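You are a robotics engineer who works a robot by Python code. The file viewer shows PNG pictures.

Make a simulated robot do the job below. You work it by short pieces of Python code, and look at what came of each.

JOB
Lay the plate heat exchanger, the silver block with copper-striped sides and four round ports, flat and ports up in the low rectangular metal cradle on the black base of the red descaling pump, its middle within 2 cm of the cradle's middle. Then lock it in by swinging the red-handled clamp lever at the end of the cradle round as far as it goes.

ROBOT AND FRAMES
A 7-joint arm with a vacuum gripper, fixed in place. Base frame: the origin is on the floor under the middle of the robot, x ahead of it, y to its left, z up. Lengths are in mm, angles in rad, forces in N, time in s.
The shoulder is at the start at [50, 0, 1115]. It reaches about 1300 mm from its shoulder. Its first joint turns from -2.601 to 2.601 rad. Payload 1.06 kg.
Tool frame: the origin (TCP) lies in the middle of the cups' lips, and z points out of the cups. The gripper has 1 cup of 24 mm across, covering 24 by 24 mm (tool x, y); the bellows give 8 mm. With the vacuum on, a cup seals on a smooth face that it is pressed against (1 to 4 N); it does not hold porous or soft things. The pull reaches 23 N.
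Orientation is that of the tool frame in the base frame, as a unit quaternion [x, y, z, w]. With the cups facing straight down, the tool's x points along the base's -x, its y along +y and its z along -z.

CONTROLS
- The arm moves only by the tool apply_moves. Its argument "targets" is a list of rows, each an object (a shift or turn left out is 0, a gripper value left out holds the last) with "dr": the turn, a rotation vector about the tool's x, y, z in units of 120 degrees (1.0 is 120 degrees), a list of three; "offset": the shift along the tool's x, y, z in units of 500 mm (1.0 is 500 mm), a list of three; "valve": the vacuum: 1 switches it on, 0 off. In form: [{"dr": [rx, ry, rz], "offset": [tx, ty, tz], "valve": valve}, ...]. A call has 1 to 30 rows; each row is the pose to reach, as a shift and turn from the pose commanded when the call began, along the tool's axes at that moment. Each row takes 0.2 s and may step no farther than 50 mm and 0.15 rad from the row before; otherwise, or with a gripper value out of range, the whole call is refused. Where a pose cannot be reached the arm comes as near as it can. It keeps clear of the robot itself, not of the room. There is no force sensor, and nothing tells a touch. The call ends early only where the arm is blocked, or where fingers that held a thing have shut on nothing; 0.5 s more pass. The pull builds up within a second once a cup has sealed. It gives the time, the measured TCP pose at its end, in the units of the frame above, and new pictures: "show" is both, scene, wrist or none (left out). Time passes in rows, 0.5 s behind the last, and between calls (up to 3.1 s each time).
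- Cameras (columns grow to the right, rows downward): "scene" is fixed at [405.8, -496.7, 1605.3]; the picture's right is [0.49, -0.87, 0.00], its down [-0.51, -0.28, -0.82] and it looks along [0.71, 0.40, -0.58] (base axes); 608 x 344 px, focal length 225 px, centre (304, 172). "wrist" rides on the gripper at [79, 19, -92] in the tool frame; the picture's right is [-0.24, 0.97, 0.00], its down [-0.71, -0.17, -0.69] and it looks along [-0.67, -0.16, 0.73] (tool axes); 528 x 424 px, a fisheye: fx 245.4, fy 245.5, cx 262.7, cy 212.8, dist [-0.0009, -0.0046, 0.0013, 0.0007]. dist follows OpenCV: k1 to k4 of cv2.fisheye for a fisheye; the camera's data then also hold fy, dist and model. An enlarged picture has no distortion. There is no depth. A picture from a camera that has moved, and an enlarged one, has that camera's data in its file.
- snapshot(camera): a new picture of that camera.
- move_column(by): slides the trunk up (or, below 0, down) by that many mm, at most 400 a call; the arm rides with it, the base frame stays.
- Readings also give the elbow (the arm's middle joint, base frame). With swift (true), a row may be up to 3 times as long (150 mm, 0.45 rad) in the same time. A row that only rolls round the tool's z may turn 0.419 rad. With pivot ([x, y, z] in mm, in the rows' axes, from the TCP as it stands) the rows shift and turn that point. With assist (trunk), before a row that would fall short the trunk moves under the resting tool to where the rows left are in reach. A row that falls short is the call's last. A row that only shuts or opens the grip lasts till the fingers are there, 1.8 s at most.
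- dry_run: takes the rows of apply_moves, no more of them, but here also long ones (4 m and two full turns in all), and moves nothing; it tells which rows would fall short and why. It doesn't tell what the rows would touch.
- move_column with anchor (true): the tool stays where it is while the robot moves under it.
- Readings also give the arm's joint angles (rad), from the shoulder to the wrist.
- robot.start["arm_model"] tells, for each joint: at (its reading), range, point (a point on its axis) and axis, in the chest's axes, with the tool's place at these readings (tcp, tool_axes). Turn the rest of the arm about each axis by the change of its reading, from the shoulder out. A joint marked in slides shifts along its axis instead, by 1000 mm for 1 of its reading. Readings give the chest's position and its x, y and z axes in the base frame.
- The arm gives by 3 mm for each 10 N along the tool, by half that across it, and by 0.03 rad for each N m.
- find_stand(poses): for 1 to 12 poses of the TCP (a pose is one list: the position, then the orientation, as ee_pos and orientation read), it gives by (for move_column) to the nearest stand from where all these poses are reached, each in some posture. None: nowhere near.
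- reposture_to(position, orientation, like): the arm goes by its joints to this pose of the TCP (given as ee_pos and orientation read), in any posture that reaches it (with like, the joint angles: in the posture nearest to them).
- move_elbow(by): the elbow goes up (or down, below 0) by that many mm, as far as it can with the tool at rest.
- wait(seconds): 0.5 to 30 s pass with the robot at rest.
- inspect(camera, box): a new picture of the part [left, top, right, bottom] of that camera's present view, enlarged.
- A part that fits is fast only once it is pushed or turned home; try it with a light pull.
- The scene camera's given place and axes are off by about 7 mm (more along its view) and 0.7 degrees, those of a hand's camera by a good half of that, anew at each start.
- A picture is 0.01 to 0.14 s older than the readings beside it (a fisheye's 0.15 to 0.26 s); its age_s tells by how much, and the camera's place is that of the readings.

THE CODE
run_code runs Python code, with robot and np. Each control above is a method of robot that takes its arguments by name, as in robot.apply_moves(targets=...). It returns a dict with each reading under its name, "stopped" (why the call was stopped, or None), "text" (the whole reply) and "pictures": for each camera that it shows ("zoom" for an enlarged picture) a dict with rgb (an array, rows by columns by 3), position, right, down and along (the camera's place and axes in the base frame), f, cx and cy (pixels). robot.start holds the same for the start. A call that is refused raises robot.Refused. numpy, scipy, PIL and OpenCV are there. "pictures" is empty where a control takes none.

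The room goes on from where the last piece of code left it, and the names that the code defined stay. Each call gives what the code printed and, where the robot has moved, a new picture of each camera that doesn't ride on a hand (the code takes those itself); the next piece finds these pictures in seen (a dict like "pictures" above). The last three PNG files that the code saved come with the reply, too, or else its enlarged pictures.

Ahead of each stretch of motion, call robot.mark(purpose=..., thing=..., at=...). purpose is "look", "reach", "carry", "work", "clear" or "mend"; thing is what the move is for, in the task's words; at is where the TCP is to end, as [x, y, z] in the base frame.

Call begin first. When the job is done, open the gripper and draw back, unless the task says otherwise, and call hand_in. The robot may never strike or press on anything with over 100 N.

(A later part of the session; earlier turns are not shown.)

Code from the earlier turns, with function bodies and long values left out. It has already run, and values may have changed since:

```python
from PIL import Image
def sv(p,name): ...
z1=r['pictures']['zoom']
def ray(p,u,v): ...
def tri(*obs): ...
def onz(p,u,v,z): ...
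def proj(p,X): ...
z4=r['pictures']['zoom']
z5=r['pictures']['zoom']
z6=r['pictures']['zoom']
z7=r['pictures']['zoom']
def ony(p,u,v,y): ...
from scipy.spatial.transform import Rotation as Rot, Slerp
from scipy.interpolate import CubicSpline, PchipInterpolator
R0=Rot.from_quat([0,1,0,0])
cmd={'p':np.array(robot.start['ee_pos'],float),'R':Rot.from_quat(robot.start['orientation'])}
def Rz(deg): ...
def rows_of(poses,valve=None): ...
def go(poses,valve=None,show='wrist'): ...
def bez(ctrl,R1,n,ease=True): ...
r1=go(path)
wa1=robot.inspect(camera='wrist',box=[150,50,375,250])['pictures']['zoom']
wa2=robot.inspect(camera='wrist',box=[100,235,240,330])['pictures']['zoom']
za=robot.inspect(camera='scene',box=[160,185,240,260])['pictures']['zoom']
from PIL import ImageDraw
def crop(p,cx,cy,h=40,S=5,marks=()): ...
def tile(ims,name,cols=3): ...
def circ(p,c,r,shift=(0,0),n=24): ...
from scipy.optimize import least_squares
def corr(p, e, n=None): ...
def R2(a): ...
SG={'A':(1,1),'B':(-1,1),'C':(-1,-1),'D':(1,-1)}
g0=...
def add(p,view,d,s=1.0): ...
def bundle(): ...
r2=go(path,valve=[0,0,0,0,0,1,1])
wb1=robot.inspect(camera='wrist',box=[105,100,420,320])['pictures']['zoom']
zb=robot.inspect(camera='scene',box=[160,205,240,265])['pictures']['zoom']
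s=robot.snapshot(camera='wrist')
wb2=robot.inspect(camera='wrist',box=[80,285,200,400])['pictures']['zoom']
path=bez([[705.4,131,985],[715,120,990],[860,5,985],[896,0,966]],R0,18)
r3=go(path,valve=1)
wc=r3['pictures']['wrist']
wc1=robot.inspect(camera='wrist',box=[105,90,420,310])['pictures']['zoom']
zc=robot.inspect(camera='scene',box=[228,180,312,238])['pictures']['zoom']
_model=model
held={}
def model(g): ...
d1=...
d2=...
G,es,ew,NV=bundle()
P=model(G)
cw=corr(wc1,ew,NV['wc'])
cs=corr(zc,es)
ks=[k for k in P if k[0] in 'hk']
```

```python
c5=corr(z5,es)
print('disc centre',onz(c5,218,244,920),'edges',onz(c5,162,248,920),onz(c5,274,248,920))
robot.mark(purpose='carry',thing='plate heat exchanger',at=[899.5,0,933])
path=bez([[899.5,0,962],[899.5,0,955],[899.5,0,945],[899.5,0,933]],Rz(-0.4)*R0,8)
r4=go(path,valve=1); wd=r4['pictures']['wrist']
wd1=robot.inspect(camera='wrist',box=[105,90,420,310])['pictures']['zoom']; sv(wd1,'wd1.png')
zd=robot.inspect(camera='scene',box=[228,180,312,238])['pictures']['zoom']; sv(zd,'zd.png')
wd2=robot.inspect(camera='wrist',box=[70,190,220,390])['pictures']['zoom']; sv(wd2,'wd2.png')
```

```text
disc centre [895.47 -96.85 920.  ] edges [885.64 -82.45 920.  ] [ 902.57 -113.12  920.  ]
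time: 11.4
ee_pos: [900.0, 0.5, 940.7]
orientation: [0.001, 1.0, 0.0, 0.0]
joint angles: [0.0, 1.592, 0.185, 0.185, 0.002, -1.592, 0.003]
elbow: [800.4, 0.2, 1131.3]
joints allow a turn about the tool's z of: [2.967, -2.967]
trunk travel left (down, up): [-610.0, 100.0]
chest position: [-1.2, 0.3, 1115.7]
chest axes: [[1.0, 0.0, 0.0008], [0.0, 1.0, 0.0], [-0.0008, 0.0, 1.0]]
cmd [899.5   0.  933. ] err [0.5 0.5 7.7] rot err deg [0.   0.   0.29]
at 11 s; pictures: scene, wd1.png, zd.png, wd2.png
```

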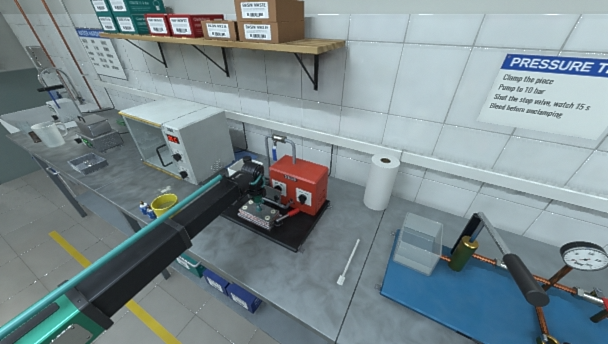

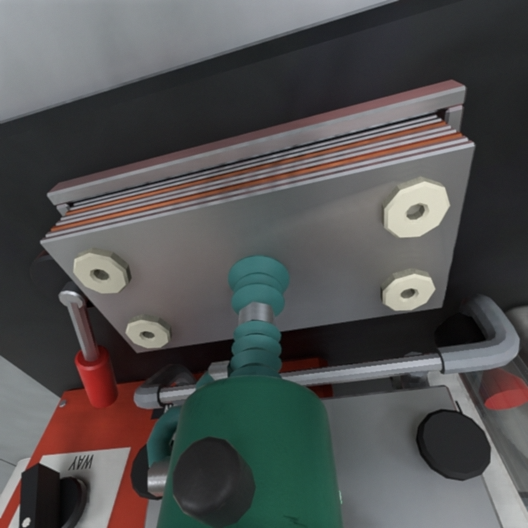

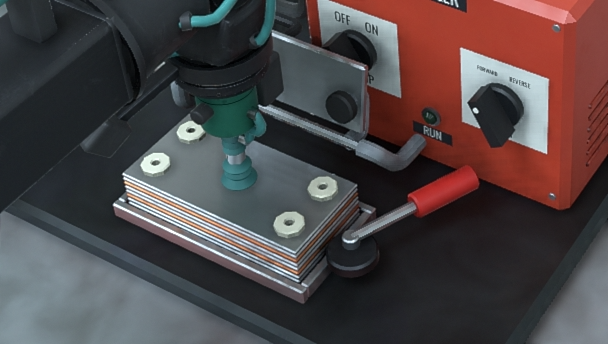

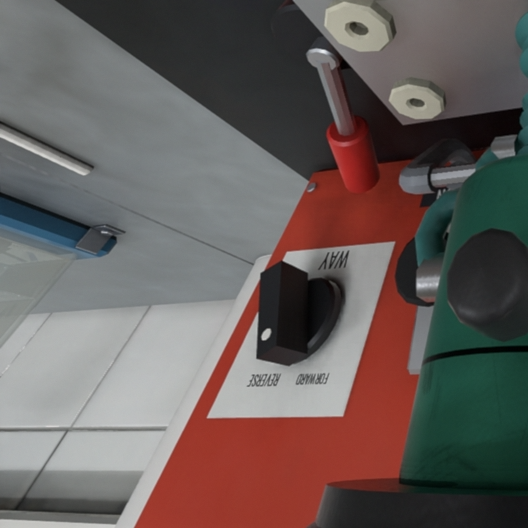

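```python
r5=robot.wait(seconds=0.5);print(r5['text'])
we1=robot.inspect(camera='wrist',box=[105,90,420,310])['pictures']['zoom']; sv(we1,'we1.png')
ze=robot.inspect(camera='scene',box=[220,145,300,235])['pictures']['zoom']; sv(ze,'ze.png')
we=robot.snapshot(camera='wrist')['pictures']['wrist'];sv(we,'we.png')
held['i']=1;g0.update(ix=899,iy=0,iz=938,irx=0,iry=0,irz=0)
add(wd1,'wd',dict(ipA=(408,293),ipB=(416,211),ipC=(99,275),ipD=(147,334),icB=(475,143),icC=(40,242),icA=(442,307),icD=(136,353),kB=(466,87),kC=(47,194),piv=(70,298),scr=(63,403),dot=(26,522)))
add(zd,'s',dict(ipA=(190,130),ipB=(155,162),ipC=(289,222),ipD=(322,186),icB=(122,174),icC=(297,254),icD=(359,185)),1.2)
G,es,ew,NV=bundle()
```

```text
time: 11.9
ee_pos: [900.1, -0.3, 940.2]
orientation: [0.001, 1.0, 0.0, 0.0]
joint angles: [0.0, 1.59, 0.185, 0.185, 0.002, -1.59, 0.003]
elbow: [802.0, 0.4, 1129.3]
trunk travel left (down, up): [-610.0, 100.0]
chest position: [-1.1, 0.3, 1115.4]
chest axes: [[1.0, 0.0, 0.0007], [0.0, 1.0, 0.0], [-0.0007, 0.0, 1.0]]
{'ex': (705.2, 0.7), 'ey': (130.7, 0.5), 'eyaw': (10.9, 0.1), 'pw': (19.0, 0.1), 'pl': (58.2, 0.2), 'pz': (922.0, 0.8), 'ew': (35.6, 0.1), 'el': (74.9, 0.2), 'ez': (917.6, 0.9), 'bz': (882.1, 0.9), 'kx': (898.5, 1.0), 'ky': (-0.2, 0.6), 'kyaw': (-0.1, 0.2), 'kw': (42.8, 0.3), 'kl': (82.9, 0.3), 'kz': (910.1, 1.0), 'kbz': (899.4, 1.1), 'pivx': (898.1, 1.1), 'pivy': (-93.3, 0.8), 'pivz': (928.3, 1.1), 'dotx': (980.3, 1.3), 'doty': (-144.1, 0.9), 'dotz': (999.3, 1.1), 'scrx': (1007.8, 1.4), 'scry': (-188.9, 1.1), 'scrz': (915.8, 1.3), 'knx': (947.0, 1.2), 'kny': (-56.5, 0.8), 'knz': (990.2, 1.1), 'ptx': (966.1, 1.4), 'pty': (-65.8, 0.9), 'ptz': (1015.2, 1.1), 'hx': (895.0, 0.9), 'hy': (-0.3, 0.7), 'hz': (964.0, 1.0), 'hrx': (0.6, 0.4), 'hry': (-0.4, 0.5), 'hrz':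 (0.4, 0.3), 'ix': (898.0, 0.9), 'iy': (-0.7, 0.7), 'iz': (938.0, 1.0), 'irx': (0.3, 0.4), 'iry': (-0.2, 0.5), 'irz': (0.0, 0.3)}
scene [-2.85  1.05  6.44  0.14 -0.25  0.3 ] wrist [ 1.05 -1.03 -5.06  0.08 -0.26 -0.23] [0.66 0.58 1.06 0.13 0.11 0.12] rms 0.8575322701530596
[('s', 'cC', array([-2.1, -1.6])), ('w0', 'cB', array([-2.7, -0.3])), ('w0', 'kB', array([-2.7,  1.6])), ('wb', 'cA', array([-0.2, -2.1])), ('wb', 'cD', array([-0.5, -2. ])), ('wc', 'hbB', array([-2.4, -0.9])), ('wc', 'kbB', array([2.6, 1.3])), ('s', 'hbC', array([-0.5, -2.2])), ('s', 'hbB', array([-0.5, -2.2])), ('s', 'kC', array([-1.1,  2.2]))]
at 12 s; pictures: scene, we1.png, ze.png, we.png
```

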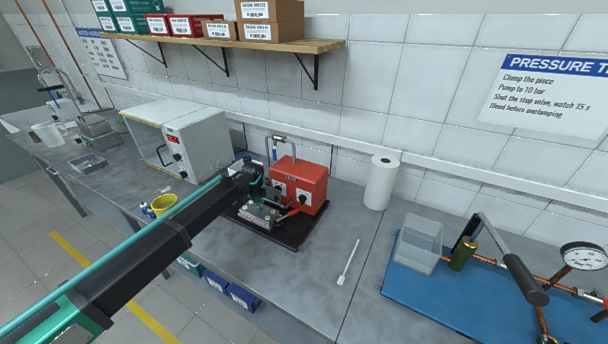

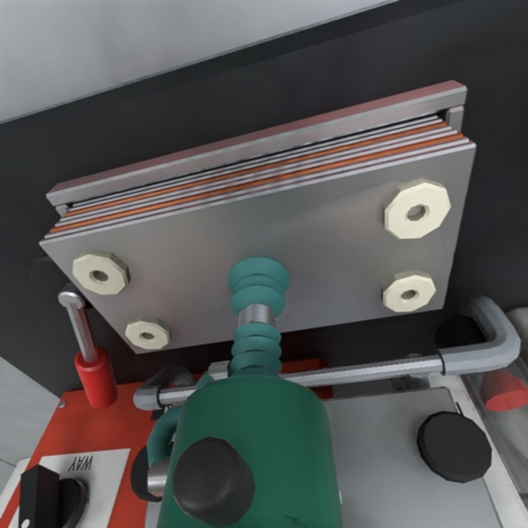

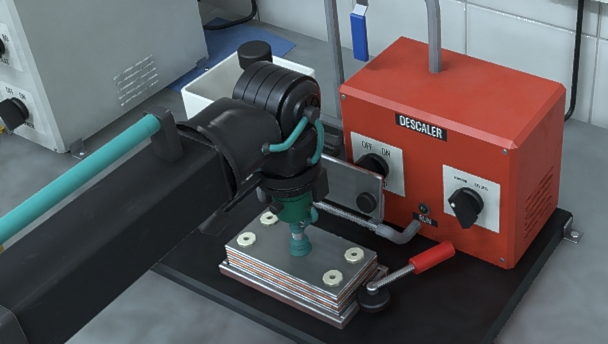

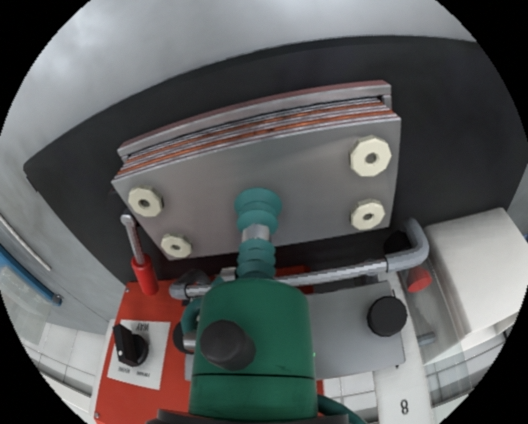

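```python
Cd2=corr(wd2,ew,NV['wd']);Cd1=corr(wd1,ew,NV['wd']);Ca2=corr(wa2,ew,NV['wa']);Cb2=corr(wb2,ew,NV['wb']);C5=corr(z5,es);Czd=corr(zd,es);C6=corr(z6,es);Cc1=corr(wc1,ew,NV['wc']);C1=corr(z1,es);Ca1=corr(wa1,ew,NV['wa']);Cb1=corr(wb1,ew,NV['wb'])
print('handle start',*tri((Cd2,346,130),(C5,350,148),(Ca2,124,294),(Cb2,246,176)))
print('handle end',*tri((Cd2,362,180),(C5,476,85),(Ca2,128,330),(Cb2,253,195)))
print('pipe elbow',*tri((Czd,397,162),(Cd2,412,180),(Ca2,183,355),(Cb2,296,238)))
print('pipe bend',*tri((Czd,418,141),(Ca2,230,312),(Cb2,350,180)))
print('way knob front corners',tri((Cd2,281,261),(Cb2,168,288),(Ca2,36,415)),tri((Cd2,259,274),(Cb2,144,298),(Ca2,15,424)),tri((Cd2,257,358),(Cb2,135,384),(Ca2,11,504)))
print('way panel',tri((Cd2,395,242),(Cb2,279,260),(C6,378,190)),tri((Cd2,207,418),(Cb2,78,429),(C6,469,146)))
print('pump top corner',ony(C6,489,73,-197),'base corner',onz(C1,388,315,900),onz(C1,143,197,900),onz(C1,388,325,880))
print('base foot (bench)',tri((Ca1,513,447),(Cb1,480,361),(corr(za,es),341,75)))
# gripper shape in the tool frame, from scene views
def intool(p,r):
    q=corr(p,es);R=Rot.from_quat(r['orientation']).inv();q['position']=R.apply(q['position']-np.array(r['ee_pos']))
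    for k in ('right','down','along'):q[k]=R.apply(q[k])
    return q
T7=intool(z7,robot.start);Tb=intool(zb,r2);Tc=intool(zc,r3);Td=intool(zd,r4)
print('box corner',tri((T7,474,162),(Tb,343,75),(Td,281,93)))
print('hose',tri((T7,368,228),(Tb,316,120),(Td,261,128)))
zg=robot.inspect(camera='scene',box=[232,155,284,215])['pictures']['zoom']; sv(zg,'zg.png')
```

```text
handle start [ 944.62 -114.56  926.9 ] [0.4, 0.3, 0.3, 0.5]
handle end [ 988.54 -136.01  926.51] [1.1, 0.3, 0.0, 1.3]
pipe elbow [965.11 -86.25 946.61] [7.1, 1.2, 2.8, 4.8]
pipe bend [998.31 -84.09 918.  ] [7.9, 5.5, 2.5]
way knob front corners (array([ 980.53, -154.45,  970.57]), [0.3, 0.9, 0.6]) (array([ 981.44, -164.53,  974.64]), [0.6, 0.2, 0.4]) (array([ 983.37, -146.24, 1006.61]), [0.1, 0.1, 0.1])
way panel (array([1008.77, -116.41,  954.57]), [0.4, 0.2, 0.2]) (array([1008.88, -184.5 , 1022.32]), [0.5, 0.4, 0.8])
pump top corner [1009.63 -197.   1083.34] base corner [ 835.33 -217.43  900.  ] [835.08 266.59 900.  ] [ 833.57 -217.89  880.  ]
base foot (bench) (array([882.31, 312.72, 854.26]), [7.6, 3.5, 4.5])
box corner (array([-39.04, -13.14, -52.34]), [3.1, 1.3, 2.0])
hose (array([ -0.56, -24.08, -52.64]), [0.5, 1.8, 1.6])
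at 12 s; pictures: zg.png
```

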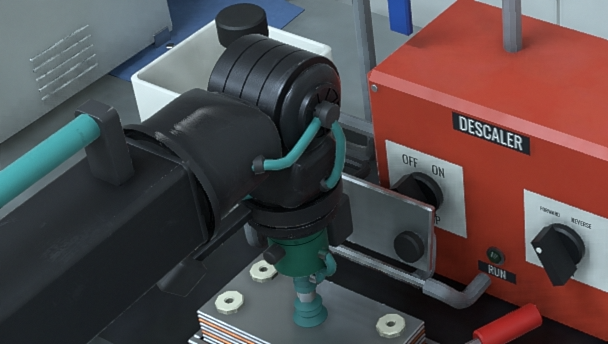

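```python
print('elbow1',*tri((Czd,368,152),(Cd2,412,180),(Ca2,183,355),(Cb2,296,238)))
print('elbow2',*tri((Czd,397,165),(Ca2,230,312),(Cb2,350,180)))
def bright(p,g=0.55):
    q=dict(p);q['rgb']=(255*(np.asarray(p['rgb'])/255.)**g).astype(np.uint8);return q
def discmarks(C,c,r,z0,z1): return circ(C,[c[0],c[1],z0],r)+circ(C,[c[0],c[1],z1],r)+[proj(C,[898.1,-93.3,928.3])]
print(tri((Ca2,117,227),(Cb2,232,128),(C5,218,244)))
c=(895.5,-96.9)
tile([crop(bright(C),u,v,h,5,discmarks(C,c,17.5,912,920)).resize((500,500)) for C,u,v,h in [(C5,218,250,70),(Ca2,117,225,60),(Cb2,232,125,60),(Cd1,55,280,50)]],'t.png',2)
```

```text
elbow1 [950.36 -74.44 954.16] [0.4, 0.5, 0.5, 0.7]
elbow2 [979.75 -76.73 919.88] [2.0, 1.6, 1.9]
(array([895.91, -96.16, 918.56]), [0.3, 0.5, 0.3])
at 12 s; pictures: t.png
```

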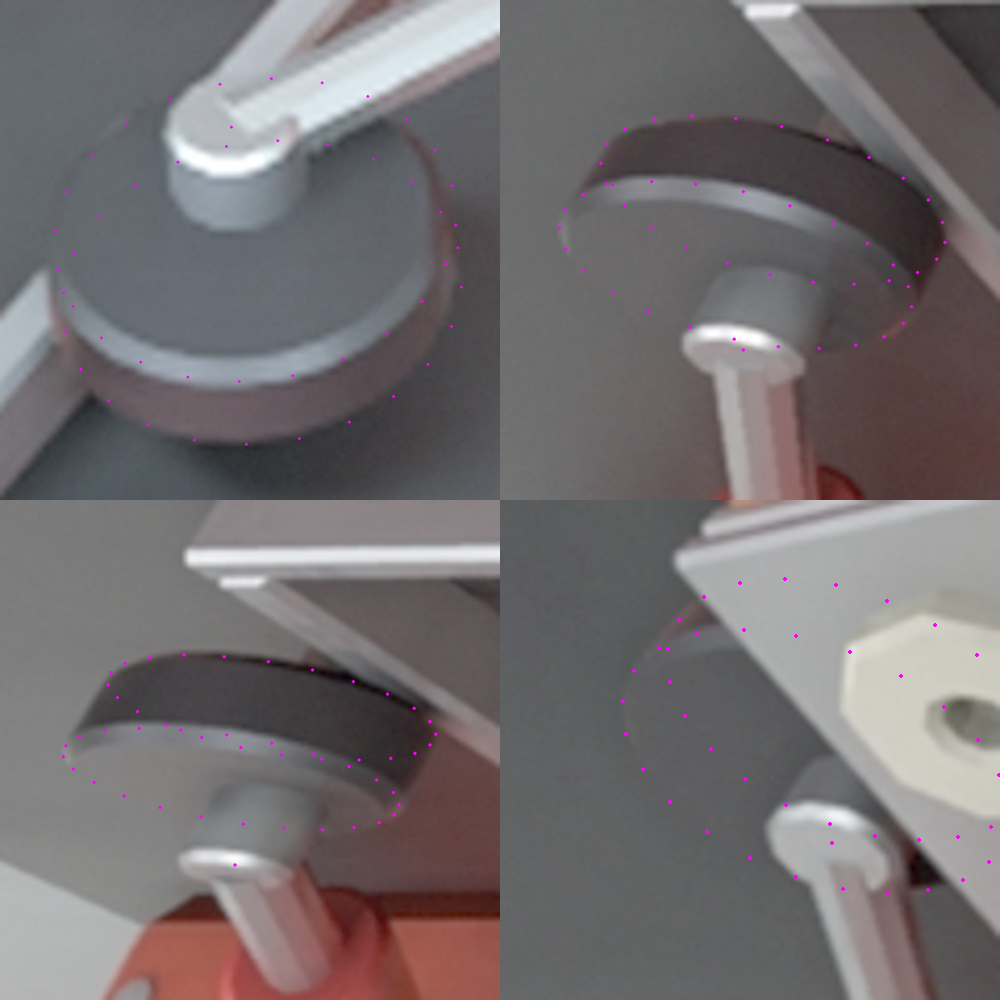

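```python
robot.mark(purpose='clear',thing='plate heat exchanger',at=[899.5,0,937])
r6=go([([899.5,0,936],cmd['R']),([899.5,0,937],cmd['R'])],valve=0)
wf1=robot.inspect(camera='wrist',box=[105,90,420,310])['pictures']['zoom']; sv(wf1,'wf1.png')
def cyl(r,h0,h1,c=(0,0)):
    return [[c[0]+r*np.cos(a),c[1]+r*np.sin(a),-h] for h in np.linspace(h0,h1,max(2,int((h1-h0)/4))) for a in np.linspace(0,2*np.pi,32,endpoint=False)]
TP=np.array(cyl(12.5,0,16)+cyl(8,16,50)+cyl(6,35,65,(0,-24))+cyl(14,50,51)+cyl(21,50,90)+cyl(30,88,89)+cyl(39,88,112)+cyl(48,112,235)+cyl(7,62,80,(30,8))+cyl(25,75,120,(85,20))+cyl(15,100,120,(50,12))+[[x,y,-h] for x in(-42,-31) for y in(-15,0,15) for h in(49,58,68,77,86)])
def dbox(Q,lo,hi): return np.linalg.norm(np.maximum(0,np.maximum(np.array(lo)-Q,Q-np.array(hi))),axis=1).min()
def dcap(Q,a,b,r):
    a=np.array(a,float);b=np.array(b,float);t=np.clip((Q-a)@(b-a)/((b-a)@(b-a)),0,1);return np.linalg.norm(Q-a-t[:,None]*(b-a),axis=1).min()-r
PV=np.array([898.3,-93.3,0])
def pol(r,deg,z): return PV+[r*np.cos(np.radians(deg)),r*np.sin(np.radians(deg)),z]
def clear(p,R,lev=-25.3):
    Q=R.apply(TP)+p
    return dict(pump=dbox(Q,[1008,-197,900],[1130,20,1086]),way=dbox(Q,[980,-169,968],[1009,-132,1008]),plate=dbox(Q,[960,-68,955],[972,68,1016]),pk=dbox(Q,[946,-69,978],[962,-44,1003]),
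      pipe=min(dcap(Q,[950,80,955],[950,-74.5,955],6.5),dcap(Q,[950,-74.5,955],[980,-76,920],6.5),dcap(Q,[1009,-76,925],[980,-76,920],6.5)),exch=dbox(Q,[862,-76,900],[934,75,939]),base=Q[:,2].min()-900,lever=dcap(Q,pol(51,lev,926.7),pol(100,lev,926.7),8.5))
def lean(deg,az,yaw): return Rot.from_rotvec(np.radians(deg)*np.array([-np.sin(np.radians(az)),np.cos(np.radians(az)),0]))*Rz(yaw)*R0
n=np.array([np.sin(np.radians(25.3)),np.cos(np.radians(25.3)),0])
for rr in (66,74):
  for dg,az,yaw in [(15,180,0),(20,180,0),(20,190,0),(20,185,10),(25,185,10),(25,180,0)]:
    p=pol(rr,-25.3,919)+26*n
    print(rr,dg,az,yaw,p,{k:round(v,1) for k,v in clear(p,lean(dg,az,yaw)).items()})
```

```text
time: 13.5
ee_pos: [900.7, -0.6, 936.7]
orientation: [0.001, 1.0, 0.0, 0.0]
joint angles: [0.0, 1.588, 0.185, 0.185, 0.002, -1.588, 0.003]
elbow: [801.4, -0.2, 1127.1]
joints allow a turn about the tool's z of: [2.967, -2.967]
trunk travel left (down, up): [-610.0, 100.0]
chest position: [0.0, -0.4, 1115.3]
chest axes: [[1.0, 0.0, 0.0001], [0.0, 1.0, 0.0], [-0.0001, 0.0, 1.0]]
cmd [899.5   0.  937. ] err [ 1.2 -0.6 -0.3] rot err deg [0.   0.   0.29]
66 15 180 0 [969.08 -98.   919.  ] {'pump': np.float64(11.0), 'way': np.float64(10.0), 'plate': np.float64(0.0), 'pk': np.float64(1.0), 'pipe': np.float64(3.9), 'exch': np.float64(25.8), 'base': np.float64(15.8), 'lever': np.float64(4.0)}
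66 20 180 0 [969.08 -98.   919.  ] {'pump': np.float64(16.2), 'way': np.float64(16.7), 'plate': np.float64(0.7), 'pk': np.float64(1.3), 'pipe': np.float64(3.7), 'exch': np.float64(19.6), 'base': np.float64(14.7), 'lever': np.float64(3.6)}
66 20 190 0 [969.08 -98.   919.  ] {'pump': np.float64(15.7), 'way': np.float64(12.4), 'plate': np.float64(3.1), 'pk': np.float64(3.5), 'pipe': np.float64(4.7), 'exch': np.float64(22.5), 'base': np.float64(14.7), 'lever': np.float64(3.1)}
66 20 185 10 [969.08 -98.   919.  ] {'pump': np.float64(14.2), 'way': np.float64(14.5), 'plate': np.float64(0.8), 'pk': np.float64(2.7), 'pipe': np.float64(4.4), 'exch': np.float64(20.6), 'base': np.float64(14.7), 'lever': np.float64(3.3)}
66 25 185 10 [969.08 -98.   919.  ] {'pump': np.float64(19.6), 'way': np.float64(20.8), 'plate': np.float64(7.0), 'pk': np.float64(3.7), 'pipe': np.float64(4.6), 'exch': np.float64(13.0), 'base': np.float64(13.7), 'lever': np.float64(2.7)}
66 25 180 0 [969.08 -98.   919.  ] {'pump': np.float64(21.6), 'way': np.float64(19.0), 'plate': np.float64(3.9), 'pk': np.float64(2.1), 'pipe': np.float64(3.4), 'exch': np.float64(11.7), 'base': np.float64(13.7), 'lever': np.float64(3.2)}
74 15 180 0 [ 976.31 -101.42  919.  ] {'pump': np.float64(3.8), 'way': np.float64(4.3), 'plate': np.float64(0.0), 'pk': np.float64(0.0), 'pipe': np.float64(6.7), 'exch': np.float64(26.1), 'base': np.float64(15.8), 'lever': np.float64(4.0)}
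74 20 180 0 [ 976.31 -101.42  919.  ] {'pump': np.float64(9.0), 'way': np.float64(9.0), 'plate': np.float64(0.0), 'pk': np.float64(0.0), 'pipe': np.float64(4.8), 'exch': np.float64(17.2), 'base': np.float64(14.7), 'lever': np.float64(3.6)}
74 20 190 0 [ 976.31 -101.42  919.  ] {'pump': np.float64(8.5), 'way': np.float64(5.4), 'plate': np.float64(2.8), 'pk': np.float64(1.0), 'pipe': np.float64(6.8), 'exch': np.float64(19.8), 'base': np.float64(14.7), 'lever': np.float64(3.1)}
74 20 185 10 [ 976.31 -101.42  919.  ] {'pump': np.float64(7.0), 'way': np.float64(7.6), 'plate': np.float64(0.4), 'pk': np.float64(0.1), 'pipe': np.float64(6.2), 'exch': np.float64(18.0), 'base': np.float64(14.7), 'lever': np.float64(3.3)}
74 25 185 10 [ 976.31 -101.42  919.  ] {'pump': np.float64(12.4), 'way': np.float64(13.0), 'plate': np.float64(5.0), 'pk': np.float64(0.7), 'pipe': np.float64(5.1), 'exch': np.float64(9.7), 'base': np.float64(13.7), 'lever': np.float64(2.7)}
74 25 180 0 [ 976.31 -101.42  919.  ] {'pump': np.float64(14.3), 'way': np.float64(15.2), 'plate': np.float64(1.6), 'pk': np.float64(0.0), 'pipe': np.float64(3.3), 'exch': np.float64(8.6), 'base': np.float64(13.7), 'lever': np.float64(3.2)}
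at 14 s; pictures: scene, wf1.png
```

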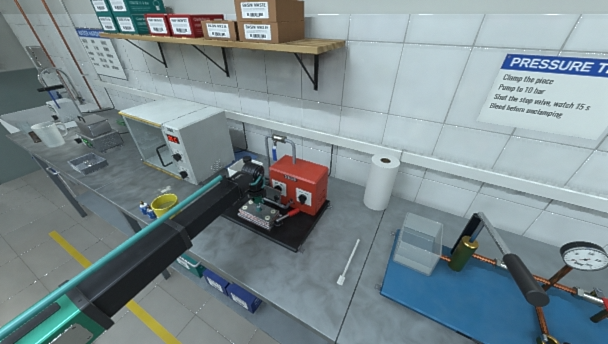

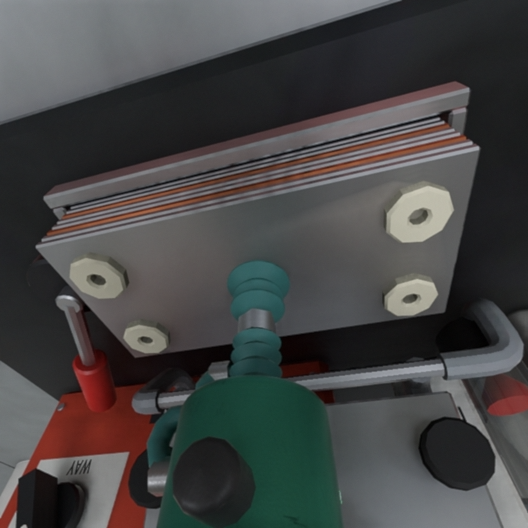

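```python
from scipy.optimize import differential_evolution
def f(x):
    rr,off,z,dg,az,yaw=x
    c=clear(pol(rr,-25.3,z)+off*n,lean(dg,az,yaw));c['lever']*=2.5;c['way']*=.8
    return -min(c.values())+0.02*dg+0.01*abs(yaw)
S=differential_evolution(f,[(58,85),(21,30),(915,920),(10,35),(170,250),(-60,60)],seed=1,maxiter=60,popsize=10,tol=1e-3,polish=False)
rr,off,z,dg,az,yaw=S.x;pe=pol(rr,-25.3,z)+off*n;Re=lean(dg,az,yaw)
print(S.x,pe,{k:round(float(v),1) for k,v in clear(pe,Re).items()})
```

```text
[ 84.6   29.23 915.86  34.85 193.27  13.67] [ 987.28 -103.03  915.86] {'pump': 10.4, 'way': 11.1, 'plate': 15.7, 'pk': 8.7, 'pipe': 8.6, 'exch': 9.2, 'base': 8.7, 'lever': 3.5}
at 14 s; pictures: none, as the robot has not moved
```

```python
def overlay(C,Q,S=2):
    im=Image.fromarray(bright(C,0.7)['rgb']);im=im.resize((im.width*S,im.height*S),Image.BICUBIC);d=ImageDraw.Draw(im)
    for q in Q:
        u,v=(proj(C,q)+.5)*S;d.point((u,v),fill=(255,0,255))
    return im
TP2=TP[::2]
tile([overlay(intool(z4,robot.start),TP2).crop((0,0,700,600)),overlay(intool(za,r1),TP2).crop((100,0,800,600))],'t.png',2)
def f(x):
    rr,off,z,dg,az,yaw=x
    c=clear(pol(rr,-25.3,z)+off*n,lean(dg,az,yaw));c['lever']*=3.5;c['way']*=.8
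    return -min(c.values())+0.03*dg+0.01*abs(yaw)
for sd in (1,2):
    S=differential_evolution(f,[(58,90),(21,32),(918,923),(10,35),(170,250),(-60,60)],seed=sd,maxiter=80,popsize=10,tol=1e-3,polish=False)
    rr,off,z,dg,az,yaw=S.x;pe=pol(rr,-25.3,z)+off*n;Re=lean(dg,az,yaw)
    print(S.x,pe,{k:round(float(v),1) for k,v in clear(pe,Re).items()})
```

```text
[ 82.08  27.2  922.84  34.99 191.25  13.82] [ 984.13 -103.79  922.84] {'pump': 13.6, 'way': 11.5, 'plate': 16.5, 'pk': 9.5, 'pipe': 9.2, 'exch': 9.2, 'base': 15.7, 'lever': 2.6}
[ 81.54  27.11 922.96  34.58 191.76  13.75] [ 983.61 -103.64  922.96] {'pump': 14.0, 'way': 11.6, 'plate': 16.5, 'pk': 9.9, 'pipe': 9.1, 'exch': 9.2, 'base': 15.9, 'lever': 2.6}
at 14 s; pictures: t.png
```

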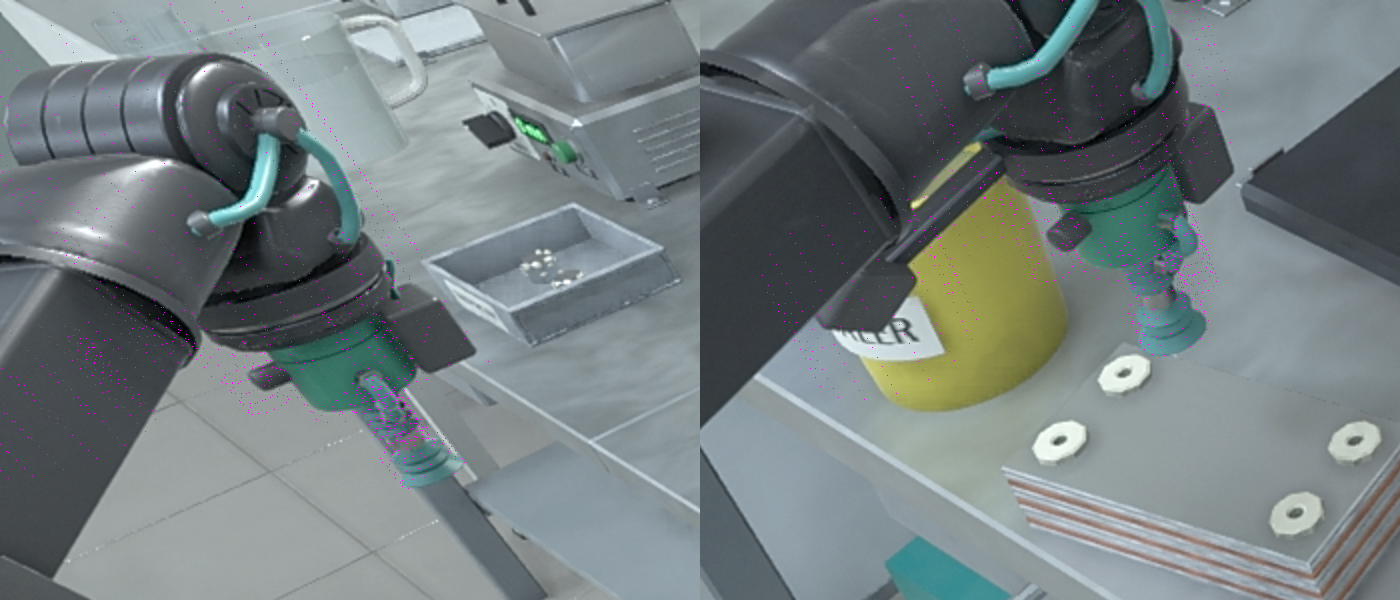

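```python
TP=np.array(cyl(12.5,0,16)+cyl(8,16,50)+cyl(6,35,65,(0,-24))+cyl(14,50,51)+cyl(21,48,90)+cyl(30,86,87)+cyl(36,86,112)+cyl(46,112,235)+cyl(7,62,80,(30,8))+cyl(22,80,120,(85,20))+cyl(15,100,120,(50,12))+[[x,y,-h] for x in(-42,-31) for y in(-15,0,15) for h in(49,58,68,77,86)])
pe=pol(78,-25.3,921)+26.5*n;Re=lean(30,192,12)
print(pe,{k:round(float(v),1) for k,v in clear(pe,Re).items()})
def mk(x,N=16): return bez([[899.5,0,975],x[:3],x[3:6],pe],Re,N)
import time
def fastpath(x,N=24):
    Pp=np.array([cmd['p'],[899.5,0,985],x[:3],x[3:6],pe]);t=np.linspace(0,1,100)[:,None]
    C=sum(c*t**i*(1-t)**(4-i)*Pp[i] for i,c in enumerate([1,4,6,4,1]));s=np.r_[0,np.cumsum(np.linalg.norm(np.diff(C,axis=0),axis=1))];L=s[-1];s/=L
    return [np.array([np.interp(u,s,C[:,k]) for k in range(3)]) for u in US],L
US=np.linspace(0.1,1,24);RS=Slerp([0,1],Rot.concatenate([cmd['R'],Re]))(US)
def g(x):
    ps,L=fastpath(x);cost=L*0.05
    for p,R in zip(ps,RS):
        c=clear(p,R);c['lever']*=3
        cost+=sum(max(0,15-v)**2 for v in c.values())*.05
    return cost
from scipy.optimize import minimize
S=minimize(g,[890,-110,965,950,-115,965],method='Nelder-Mead',options=dict(maxfev=400,initial_simplex=np.vstack([np.zeros(6),10*np.eye(6)])+[890,-110,965,950,-115,965]));print(S.x)
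xp=S.x
path=bez([[899.5,0,985],xp[:3],xp[3:],pe],Re,14)
for p,R in path: print(p,{k:round(float(v)) for k,v in clear(p,R).items()})
print(robot.dry_run(targets=rows_of(path))['text'])
```

```text
[ 980.14 -102.68  921.  ] {'pump': 13.1, 'way': 12.8, 'plate': 15.2, 'pk': 8.2, 'pipe': 7.8, 'exch': 12.8, 'base': 14.8, 'lever': 2.2}
[ 911.61 -130.04 1007.51  952.92 -108.04 1017.67]
[899.52  -0.16 939.75] {'pump': 63, 'way': 117, 'plate': 19, 'pk': 29, 'pipe': 29, 'exch': 1, 'base': 40, 'lever': 98}
[899.75  -2.37 947.55] {'pump': 65, 'way': 120, 'plate': 19, 'pk': 27, 'pipe': 31, 'exch': 8, 'base': 47, 'lever': 101}
[900.7   -9.73 958.29] {'pump': 68, 'way': 115, 'plate': 20, 'pk': 22, 'pipe': 31, 'exch': 19, 'base': 58, 'lever': 98}
[902.85 -22.85 969.49] {'pump': 68, 'way': 104, 'plate': 21, 'pk': 21, 'pipe': 32, 'exch': 29, 'base': 68, 'lever': 90}
[906.65 -40.48 979.93] {'pump': 66, 'way': 91, 'plate': 26, 'pk': 27, 'pipe': 34, 'exch': 39, 'base': 78, 'lever': 81}
[912.8  -61.03 988.84] {'pump': 63, 'way': 77, 'plate': 33, 'pk': 21, 'pipe': 38, 'exch': 47, 'base': 86, 'lever': 72}
[922.67 -82.58 994.67] {'pump': 56, 'way': 63, 'plate': 28, 'pk': 15, 'pipe': 39, 'exch': 53, 'base': 91, 'lever': 65}
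[ 938.49 -100.45  992.25] {'pump': 43, 'way': 40, 'plate': 27, 'pk': 20, 'pipe': 35, 'exch': 53, 'base': 88, 'lever': 56}
[ 954.89 -106.2   977.42] {'pump': 30, 'way': 24, 'plate': 26, 'pk': 25, 'pipe': 23, 'exch': 43, 'base': 73, 'lever': 38}
[ 965.72 -105.68  959.65] {'pump': 22, 'way': 16, 'plate': 22, 'pk': 20, 'pipe': 16, 'exch': 36, 'base': 54, 'lever': 21}
[ 972.67 -104.33  943.74] {'pump': 17, 'way': 13, 'plate': 21, 'pk': 19, 'pipe': 12, 'exch': 35, 'base': 38, 'lever': 8}
[ 977.01 -103.35  931.41] {'pump': 15, 'way': 10, 'plate': 16, 'pk': 14, 'pipe': 9, 'exch': 24, 'base': 25, 'lever': 4}
[ 979.38 -102.83  923.65] {'pump': 14, 'way': 12, 'plate': 15, 'pk': 9, 'pipe': 8, 'exch': 15, 'base': 17, 'lever': 3}
[ 980.14 -102.68  921.  ] {'pump': 13, 'way': 13, 'plate': 15, 'pk': 8, 'pipe': 8, 'exch': 13, 'base': 15, 'lever': 2}
every row is in reach
at 14 s; pictures: scene
```

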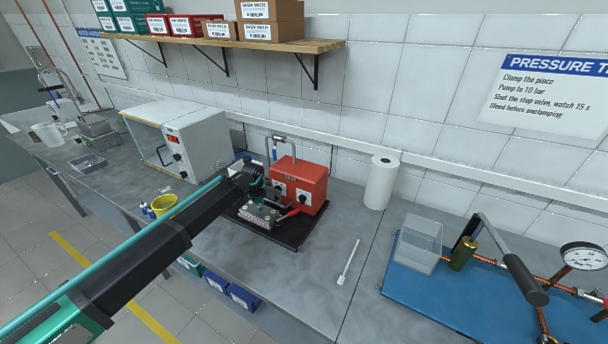

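```python
robot.mark(purpose='reach',thing='red-handled clamp lever',at=pe.tolist())
path=bez([[899.5,0,985],[908,-128,995],[952,-110,1005],pe+[0,0,0.5]],Re,16)
print({k:round(min(float(clear(p,R)[k]) for p,R in path[2:]),1) for k in clear(pe,Re)})
r7=go(path,valve=0); wg=r7['pictures']['wrist']; sv(wg,'wg.png')
wg1=robot.inspect(camera='wrist',box=[150,30,400,260])['pictures']['zoom']; sv(wg1,'wg1.png')
zh=robot.inspect(camera='scene',box=[228,180,312,238])['pictures']['zoom']; sv(zh,'zh.png')
```

```text
{'pump': 13.1, 'way': 10.7, 'plate': 15.2, 'pk': 8.2, 'pipe': 7.9, 'exch': 13.2, 'base': 15.2, 'lever': 2.3}
time: 17.1
ee_pos: [981.1, -104.0, 920.2]
orientation: [-0.101, 0.96, 0.026, 0.258]
joint angles: [0.147, 1.538, 0.183, 0.183, 0.199, -1.047, -0.41]
elbow: [785.6, -107.2, 1090.1]
joints allow a turn about the tool's z of: [3.316, -2.443]
trunk travel left (down, up): [-610.0, 100.0]
chest position: [0.0, -0.4, 1115.3]
chest axes: [[1.0, -0.0001, 0.0001], [0.0001, 1.0, 0.0], [-0.0001, 0.0, 1.0]]
cmd [ 980.14 -102.68  921.5 ] err [ 0.96 -1.32 -1.3 ] rot err deg [-0.11 -0.1  -0.02]
at 17 s; pictures: scene, wg.png, wg1.png, zh.png
```

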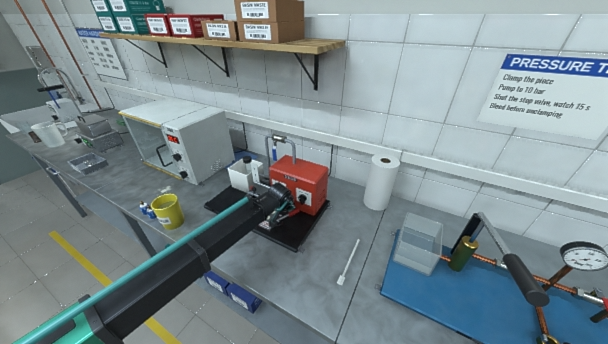

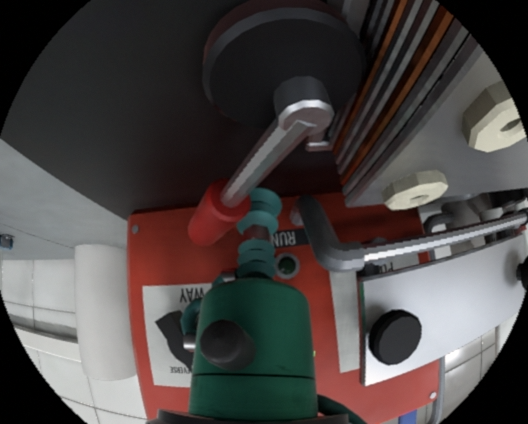

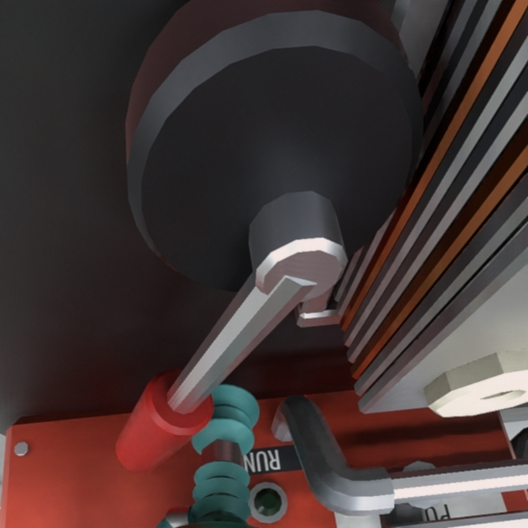

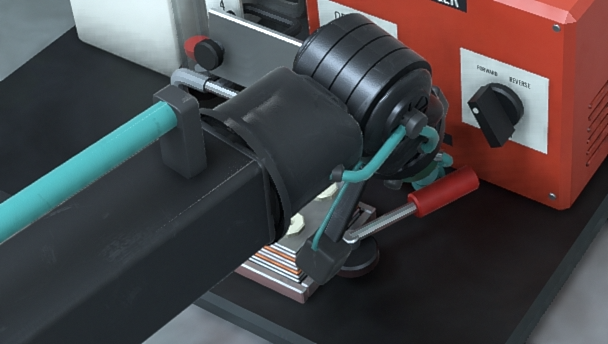

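```python
th0=np.degrees(np.arctan2(*(cmd['p']-PV)[[1,0]]));r0=np.linalg.norm((cmd['p']-PV)[:2]);print(th0,r0)
fr=PchipInterpolator([-th0,16,28,45,70,100,200],[r0,72,65,66,73,80,80])
fl=PchipInterpolator([-th0,32,90,200],[30,30,0,0]);fz=PchipInterpolator([-th0,32,90,200],[921.5,921.5,921,921]);fy=PchipInterpolator([-th0,32,120,200],[12,12,0,0])
def arc(a): return pol(float(fr(a)),-a,float(fz(a))),lean(float(fl(a)),192,float(fy(a)))
def levang(p,R):
    Q=R.apply(TP)+p;a0=np.degrees(np.arctan2(*(p-PV)[[1,0]]))
    if a0>90:a0-=360
    for l in np.arange(a0-5,a0-40,-.25):
        if dcap(Q,pol(51,l,926.7),pol(100,l,926.7),8.5)>0:return l
for a in [7,10,13,16,20,24,28,32,36,40,45,50,60,70,80,100,130,160,175]:
    p,R=arc(a);l=levang(p,R);print(a,p,round(l,1),{k:round(float(v)) for k,v in clear(p,R,l).items()})
print(robot.dry_run(targets=rows_of([arc(a) for a in np.linspace(10,175,28)]))['text'])
Cg1=corr(wg1,ew)
print('pivot',onz(Cg1,301,272,929),'disc',[onz(Cg1,*uv,919) for uv in [(128,170),(300,12),(421,130),(170,70),(160,255),(390,45)]])
pts=np.array([onz(Cg1,*uv,919)[:2] for uv in [(128,170),(300,12),(421,130),(170,70),(160,255),(390,45)]])
print(least_squares(lambda x:np.linalg.norm(pts-x[:2],axis=1)-x[2],[895,-96,17]).x)
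```

```text
-6.53513670710371 82.37869870300214
7 [ 979.46 -103.26  921.5 ] -24.0 {'pump': 14, 'way': 13, 'plate': 16, 'pk': 9, 'pipe': 8, 'exch': 14, 'base': 15, 'lever': 0}
10 [ 975.12 -106.84  921.5 ] -28.3 {'pump': 18, 'way': 11, 'plate': 21, 'pk': 14, 'pipe': 12, 'exch': 18, 'base': 15, 'lever': 0}
13 [ 971.07 -110.1   921.5 ] -32.5 {'pump': 22, 'way': 8, 'plate': 26, 'pk': 19, 'pipe': 16, 'exch': 21, 'base': 15, 'lever': 0}
16 [ 967.51 -113.15  921.5 ] -36.5 {'pump': 26, 'way': 6, 'plate': 28, 'pk': 23, 'pipe': 19, 'exch': 25, 'base': 15, 'lever': 0}
20 [ 962.96 -116.84  921.5 ] -42.0 {'pump': 30, 'way': 4, 'plate': 32, 'pk': 28, 'pipe': 24, 'exch': 29, 'base': 15, 'lever': 0}
24 [ 958.71 -120.2   921.5 ] -47.3 {'pump': 35, 'way': 7, 'plate': 35, 'pk': 33, 'pipe': 28, 'exch': 34, 'base': 15, 'lever': 0}
28 [ 955.69 -123.82  921.5 ] -52.0 {'pump': 38, 'way': 10, 'plate': 39, 'pk': 38, 'pipe': 32, 'exch': 38, 'base': 15, 'lever': 0}
32 [ 953.48 -127.78  921.5 ] -56.2 {'pump': 40, 'way': 12, 'plate': 43, 'pk': 42, 'pipe': 37, 'exch': 42, 'base': 15, 'lever': 0}
36 [ 951.1  -131.66  921.49] -60.0 {'pump': 42, 'way': 14, 'plate': 46, 'pk': 45, 'pipe': 41, 'exch': 46, 'base': 15, 'lever': 0}
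40 [ 948.52 -135.44  921.47] -63.7 {'pump': 43, 'way': 15, 'plate': 50, 'pk': 49, 'pipe': 45, 'exch': 49, 'base': 16, 'lever': 0}
45 [ 944.97 -139.97  921.44] -68.2 {'pump': 44, 'way': 16, 'plate': 54, 'pk': 53, 'pipe': 49, 'exch': 52, 'base': 16, 'lever': 0}
50 [ 941.25 -144.49  921.39] -72.0 {'pump': 45, 'way': 17, 'plate': 59, 'pk': 56, 'pipe': 53, 'exch': 56, 'base': 16, 'lever': 0}
60 [ 933.22 -153.78  921.26] -79.5 {'pump': 45, 'way': 17, 'plate': 67, 'pk': 61, 'pipe': 60, 'exch': 65, 'base': 18, 'lever': 0}
70 [ 923.27 -161.9   921.14] -87.5 {'pump': 48, 'way': 21, 'plate': 68, 'pk': 66, 'pipe': 66, 'exch': 73, 'base': 19, 'lever': 0}
80 [ 911.49 -168.1   921.04] -96.2 {'pump': 55, 'way': 29, 'plate': 71, 'pk': 69, 'pipe': 71, 'exch': 78, 'base': 21, 'lever': 0}
100 [ 884.41 -172.08  921.  ] -115.3 {'pump': 78, 'way': 54, 'plate': 85, 'pk': 80, 'pipe': 80, 'exch': 81, 'base': 21, 'lever': 0}
130 [ 846.88 -154.58  921.  ] -145.2 {'pump': 115, 'way': 91, 'plate': 98, 'pk': 90, 'pipe': 84, 'exch': 66, 'base': 21, 'lever': 0}
160 [ 823.12 -120.66  921.  ] -175.2 {'pump': 139, 'way': 114, 'plate': 102, 'pk': 89, 'pipe': 85, 'exch': 43, 'base': 21, 'lever': 0}
175 [ 818.6  -100.27  921.  ] -190.2 {'pump': 143, 'way': 121, 'plate': 101, 'pk': 87, 'pipe': 85, 'exch': 32, 'base': 21, 'lever': 0}
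every row is in reach
pivot [900.09 -93.35 929.  ] disc [array([ 892.24, -113.38,  919.  ]), array([879.8 , -95.47, 919.  ]), array([890.47, -79.58, 919.  ]), array([ 883.12, -107.04,  919.  ]), array([ 905.81, -112.21,  919.  ]), array([882.5 , -86.54, 919.  ])]
[897.67 -96.19  18.02]
at 17 s; pictures: scene
```

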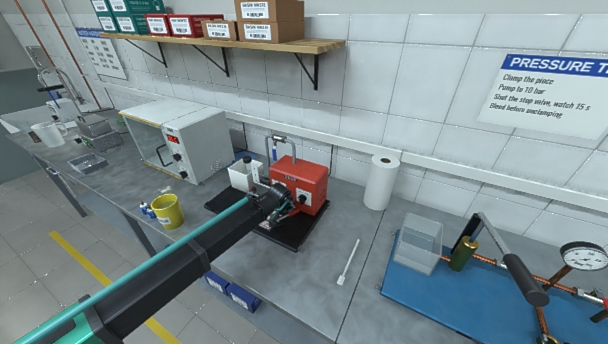

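```python
fr=PchipInterpolator([-th0,14,22,30,45,70,100,200],[r0,70,63.5,63,66,73,80,80])
print([(a,round(float(clear(*arc(a))['way']),1)) for a in range(8,50,3)])
robot.mark(purpose='work',thing='red-handled clamp lever',at=arc(16)[0].tolist())
r8=go([arc(a) for a in (8,10.5,13,16)],valve=0); sv(r8['pictures']['wrist'],'wh.png')
zi=robot.inspect(camera='scene',box=[236,190,320,250])['pictures']['zoom']; sv(zi,'zi.png')
```

```text
[(8, 12.7), (11, 11.0), (14, 9.3), (17, 7.7), (20, 8.0), (23, 8.8), (26, 10.2), (29, 11.9), (32, 13.5), (35, 14.7), (38, 15.4), (41, 15.9), (44, 16.1), (47, 16.4)]
time: 18.4
ee_pos: [965.5, -112.8, 921.9]
orientation: [-0.1, 0.961, 0.025, 0.257]
joint angles: [0.159, 1.538, 0.176, 0.176, 0.204, -1.051, -0.424]
elbow: [770.0, -114.0, 1091.9]
joints allow a turn about the tool's z of: [3.316, -2.443]
trunk travel left (down, up): [-610.0, 100.0]
chest position: [0.3, -0.2, 1115.3]
chest axes: [[1.0, 0.0004, -0.0002], [-0.0004, 1.0, -0.0002], [0.0002, 0.0002, 1.0]]
cmd [ 963.47 -111.99  921.5 ] err [ 2.03 -0.81  0.4 ] rot err deg [-0.2   0.03 -0.17]
at 18 s; pictures: scene, wh.png, zi.png
```

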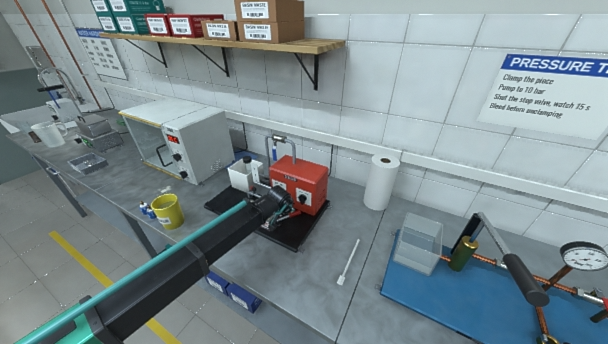

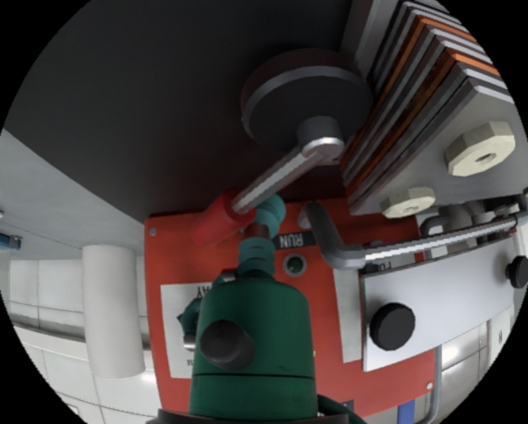

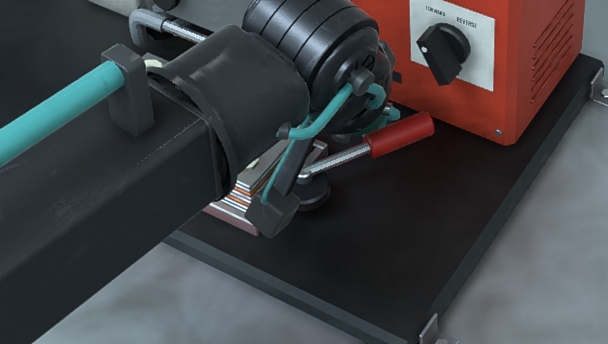

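```python
def lang(C,u,v):
    q=onz(C,u,v,926.7)-PV;a=np.degrees(np.arctan2(q[1],q[0]));return round(float(a if a<90 else a-360),1),round(float(np.hypot(q[0],q[1])),1)
Ci=corr(zi,es);print(lang(Ci,428,123),lang(Ci,369,146),lang(Czd,472,177),levang(cmd['p'],cmd['R']))
wh1=robot.inspect(camera='wrist',box=[180,150,330,280])['pictures']['zoom']; sv(bright(wh1,.7),'wh1.png')
```

```text
(-31.8, 98.2) (-31.3, 51.0) (-25.4, 98.5) -37.99999999999999
at 18 s; pictures: wh1.png
```

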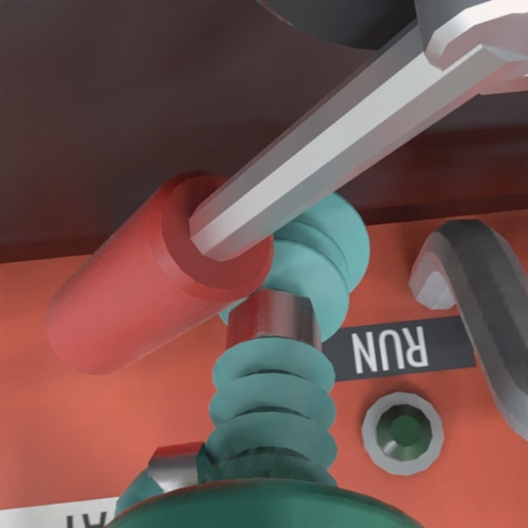

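```python
fr=PchipInterpolator([-th0,14,22,30,45,65,90,200],[r0,70,63.5,63.5,69,77,80,80])
fl=PchipInterpolator([-th0,32,95,200],[30,30,0,0]);fz=PchipInterpolator([-th0,16,35,75,200],[921.5,921.5,918.5,910.5,910.5])
A=[18,22,27,33,39,45,51,57,62,66,68]
for a in A: print(a,{k:round(float(v)) for k,v in clear(*arc(a)).items() if k!='lever'})
assert min(min(v for k,v in clear(*arc(a)).items() if k!='lever') for a in A)>6
robot.mark(purpose='work',thing='red-handled clamp lever',at=arc(68)[0].tolist())
r9=go([arc(a) for a in A],valve=0); sv(r9['pictures']['wrist'],'wi.png')
zi=robot.inspect(camera='scene',box=[226,190,320,255])['pictures']['zoom']; sv(zi,'zi.png')
```

```text
18 {'pump': 33, 'way': 8, 'plate': 28, 'pk': 27, 'pipe': 21, 'exch': 28, 'base': 15}
22 {'pump': 36, 'way': 9, 'plate': 32, 'pk': 31, 'pipe': 26, 'exch': 32, 'base': 15}
27 {'pump': 38, 'way': 10, 'plate': 37, 'pk': 36, 'pipe': 31, 'exch': 37, 'base': 14}
33 {'pump': 41, 'way': 13, 'plate': 43, 'pk': 42, 'pipe': 37, 'exch': 42, 'base': 13}
39 {'pump': 42, 'way': 14, 'plate': 50, 'pk': 49, 'pipe': 43, 'exch': 48, 'base': 12}
45 {'pump': 43, 'way': 15, 'plate': 57, 'pk': 54, 'pipe': 49, 'exch': 54, 'base': 11}
51 {'pump': 43, 'way': 15, 'plate': 63, 'pk': 59, 'pipe': 55, 'exch': 60, 'base': 10}
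57 {'pump': 44, 'way': 16, 'plate': 68, 'pk': 64, 'pipe': 60, 'exch': 65, 'base': 9}
62 {'pump': 45, 'way': 17, 'plate': 70, 'pk': 66, 'pipe': 64, 'exch': 69, 'base': 9}
66 {'pump': 47, 'way': 20, 'plate': 71, 'pk': 67, 'pipe': 66, 'exch': 72, 'base': 8}
68 {'pump': 48, 'way': 21, 'plate': 71, 'pk': 68, 'pipe': 67, 'exch': 73, 'base': 8}
time: 21.1
ee_pos: [928.0, -164.4, 909.9]
orientation: [-0.067, 0.992, 0.015, 0.103]
joint angles: [0.204, 1.552, 0.188, 0.188, 0.084, -1.36, -0.347]
elbow: [792.1, -153.2, 1099.4]
joints allow a turn about the tool's z of: [3.316, -2.618]
trunk travel left (down, up): [-610.0, 100.0]
chest position: [0.2, -0.2, 1115.3]
chest axes: [[1.0, 0.0, -0.0001], [0.0, 1.0, -0.0002], [0.0001, 0.0002, 1.0]]
cmd [ 927.35 -165.21  910.97] err [ 0.65  0.81 -1.07] rot err deg [ 0.04 -0.14  0.11]
at 21 s; pictures: scene, wi.png, zi.png
```

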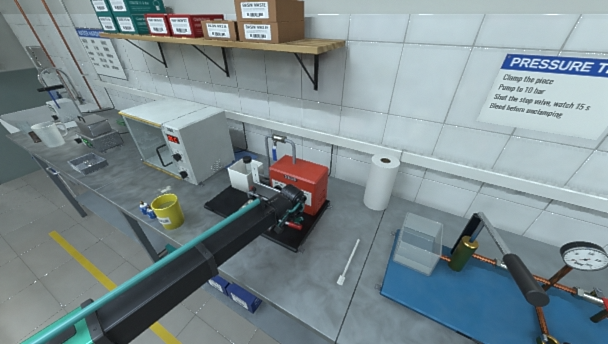

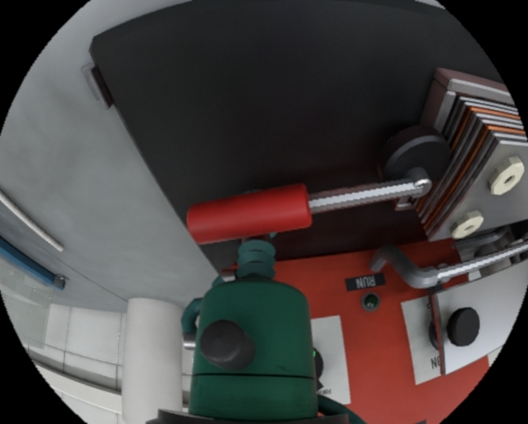

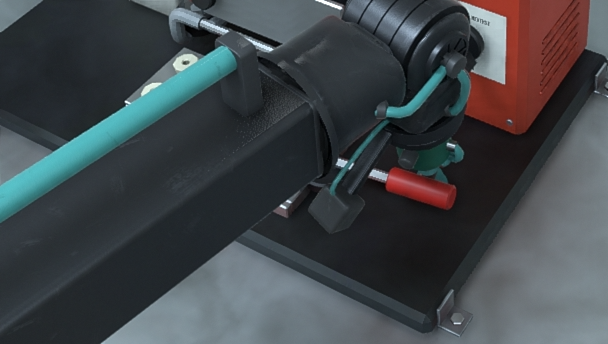

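```python
Ci=corr(zi,es);print(lang(Ci,449,198),lang(Ci,390,179))
wi1=robot.inspect(camera='wrist',box=[370,115,465,215])['pictures']['zoom']; sv(bright(wi1,.55),'wi1.png')
Ci1=corr(wi1,ew)
```

```text
(-83.5, 97.8) (-83.5, 50.3)
at 21 s; pictures: wi1.png
```

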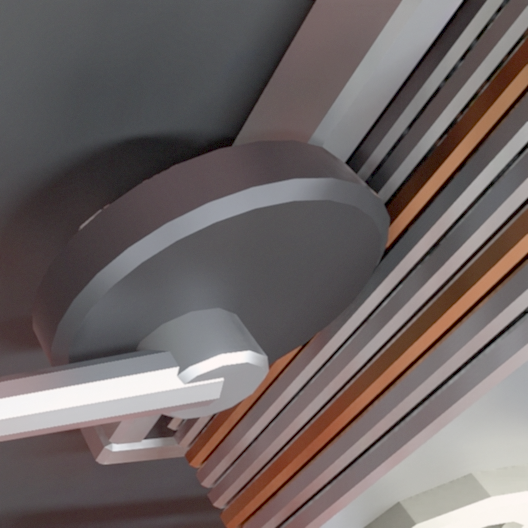

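```python
def fitc(C,uvs,z):
    pts=np.array([onz(C,*uv,z)[:2] for uv in uvs]);S=least_squares(lambda x:np.linalg.norm(pts-x[:2],axis=1)-x[2],[*pts.mean(0),10]);return S.x,np.abs(S.fun).max()
for C,l,top,post in [(Ci1,-83.5,[(67,360),(83,318),(125,275),(185,238),(250,212),(320,200),(365,210),(384,240),(368,285),(325,328),(275,358)],[(137,348),(160,325),(190,311),(215,308),(237,314)]),
   (Cg1,-25.3,[(141,185),(158,122),(205,72),(265,47),(330,52),(385,88),(412,150),(390,215),(160,250),(205,282)],[(249,232),(257,210),(277,195),(302,191),(327,198),(339,215)])]:
    a,ea=fitc(C,top,920);b,eb=fitc(C,post,920);e=a[:2]-b[:2];ph=np.degrees(np.arctan2(e[1],e[0]))%360-360
    print(a,b,round(ea,2),round(eb,2),'ecc',np.hypot(*e),ph,'lever angle at full cam',l-(ph+270))
```

```text
[897.16 -89.16  16.7 ] [901.46 -90.65   6.03] 0.74 0.17 ecc 4.544004362251635 -199.09831055007106 lever angle at full cam -154.40168944992894
[898.25 -96.02  16.88] [902.32 -92.75   6.4 ] 0.61 0.2 ecc 5.221768360862498 -141.17900691100317 lever angle at full cam -154.12099308899684
at 21 s; pictures: none, as the robot has not moved
```

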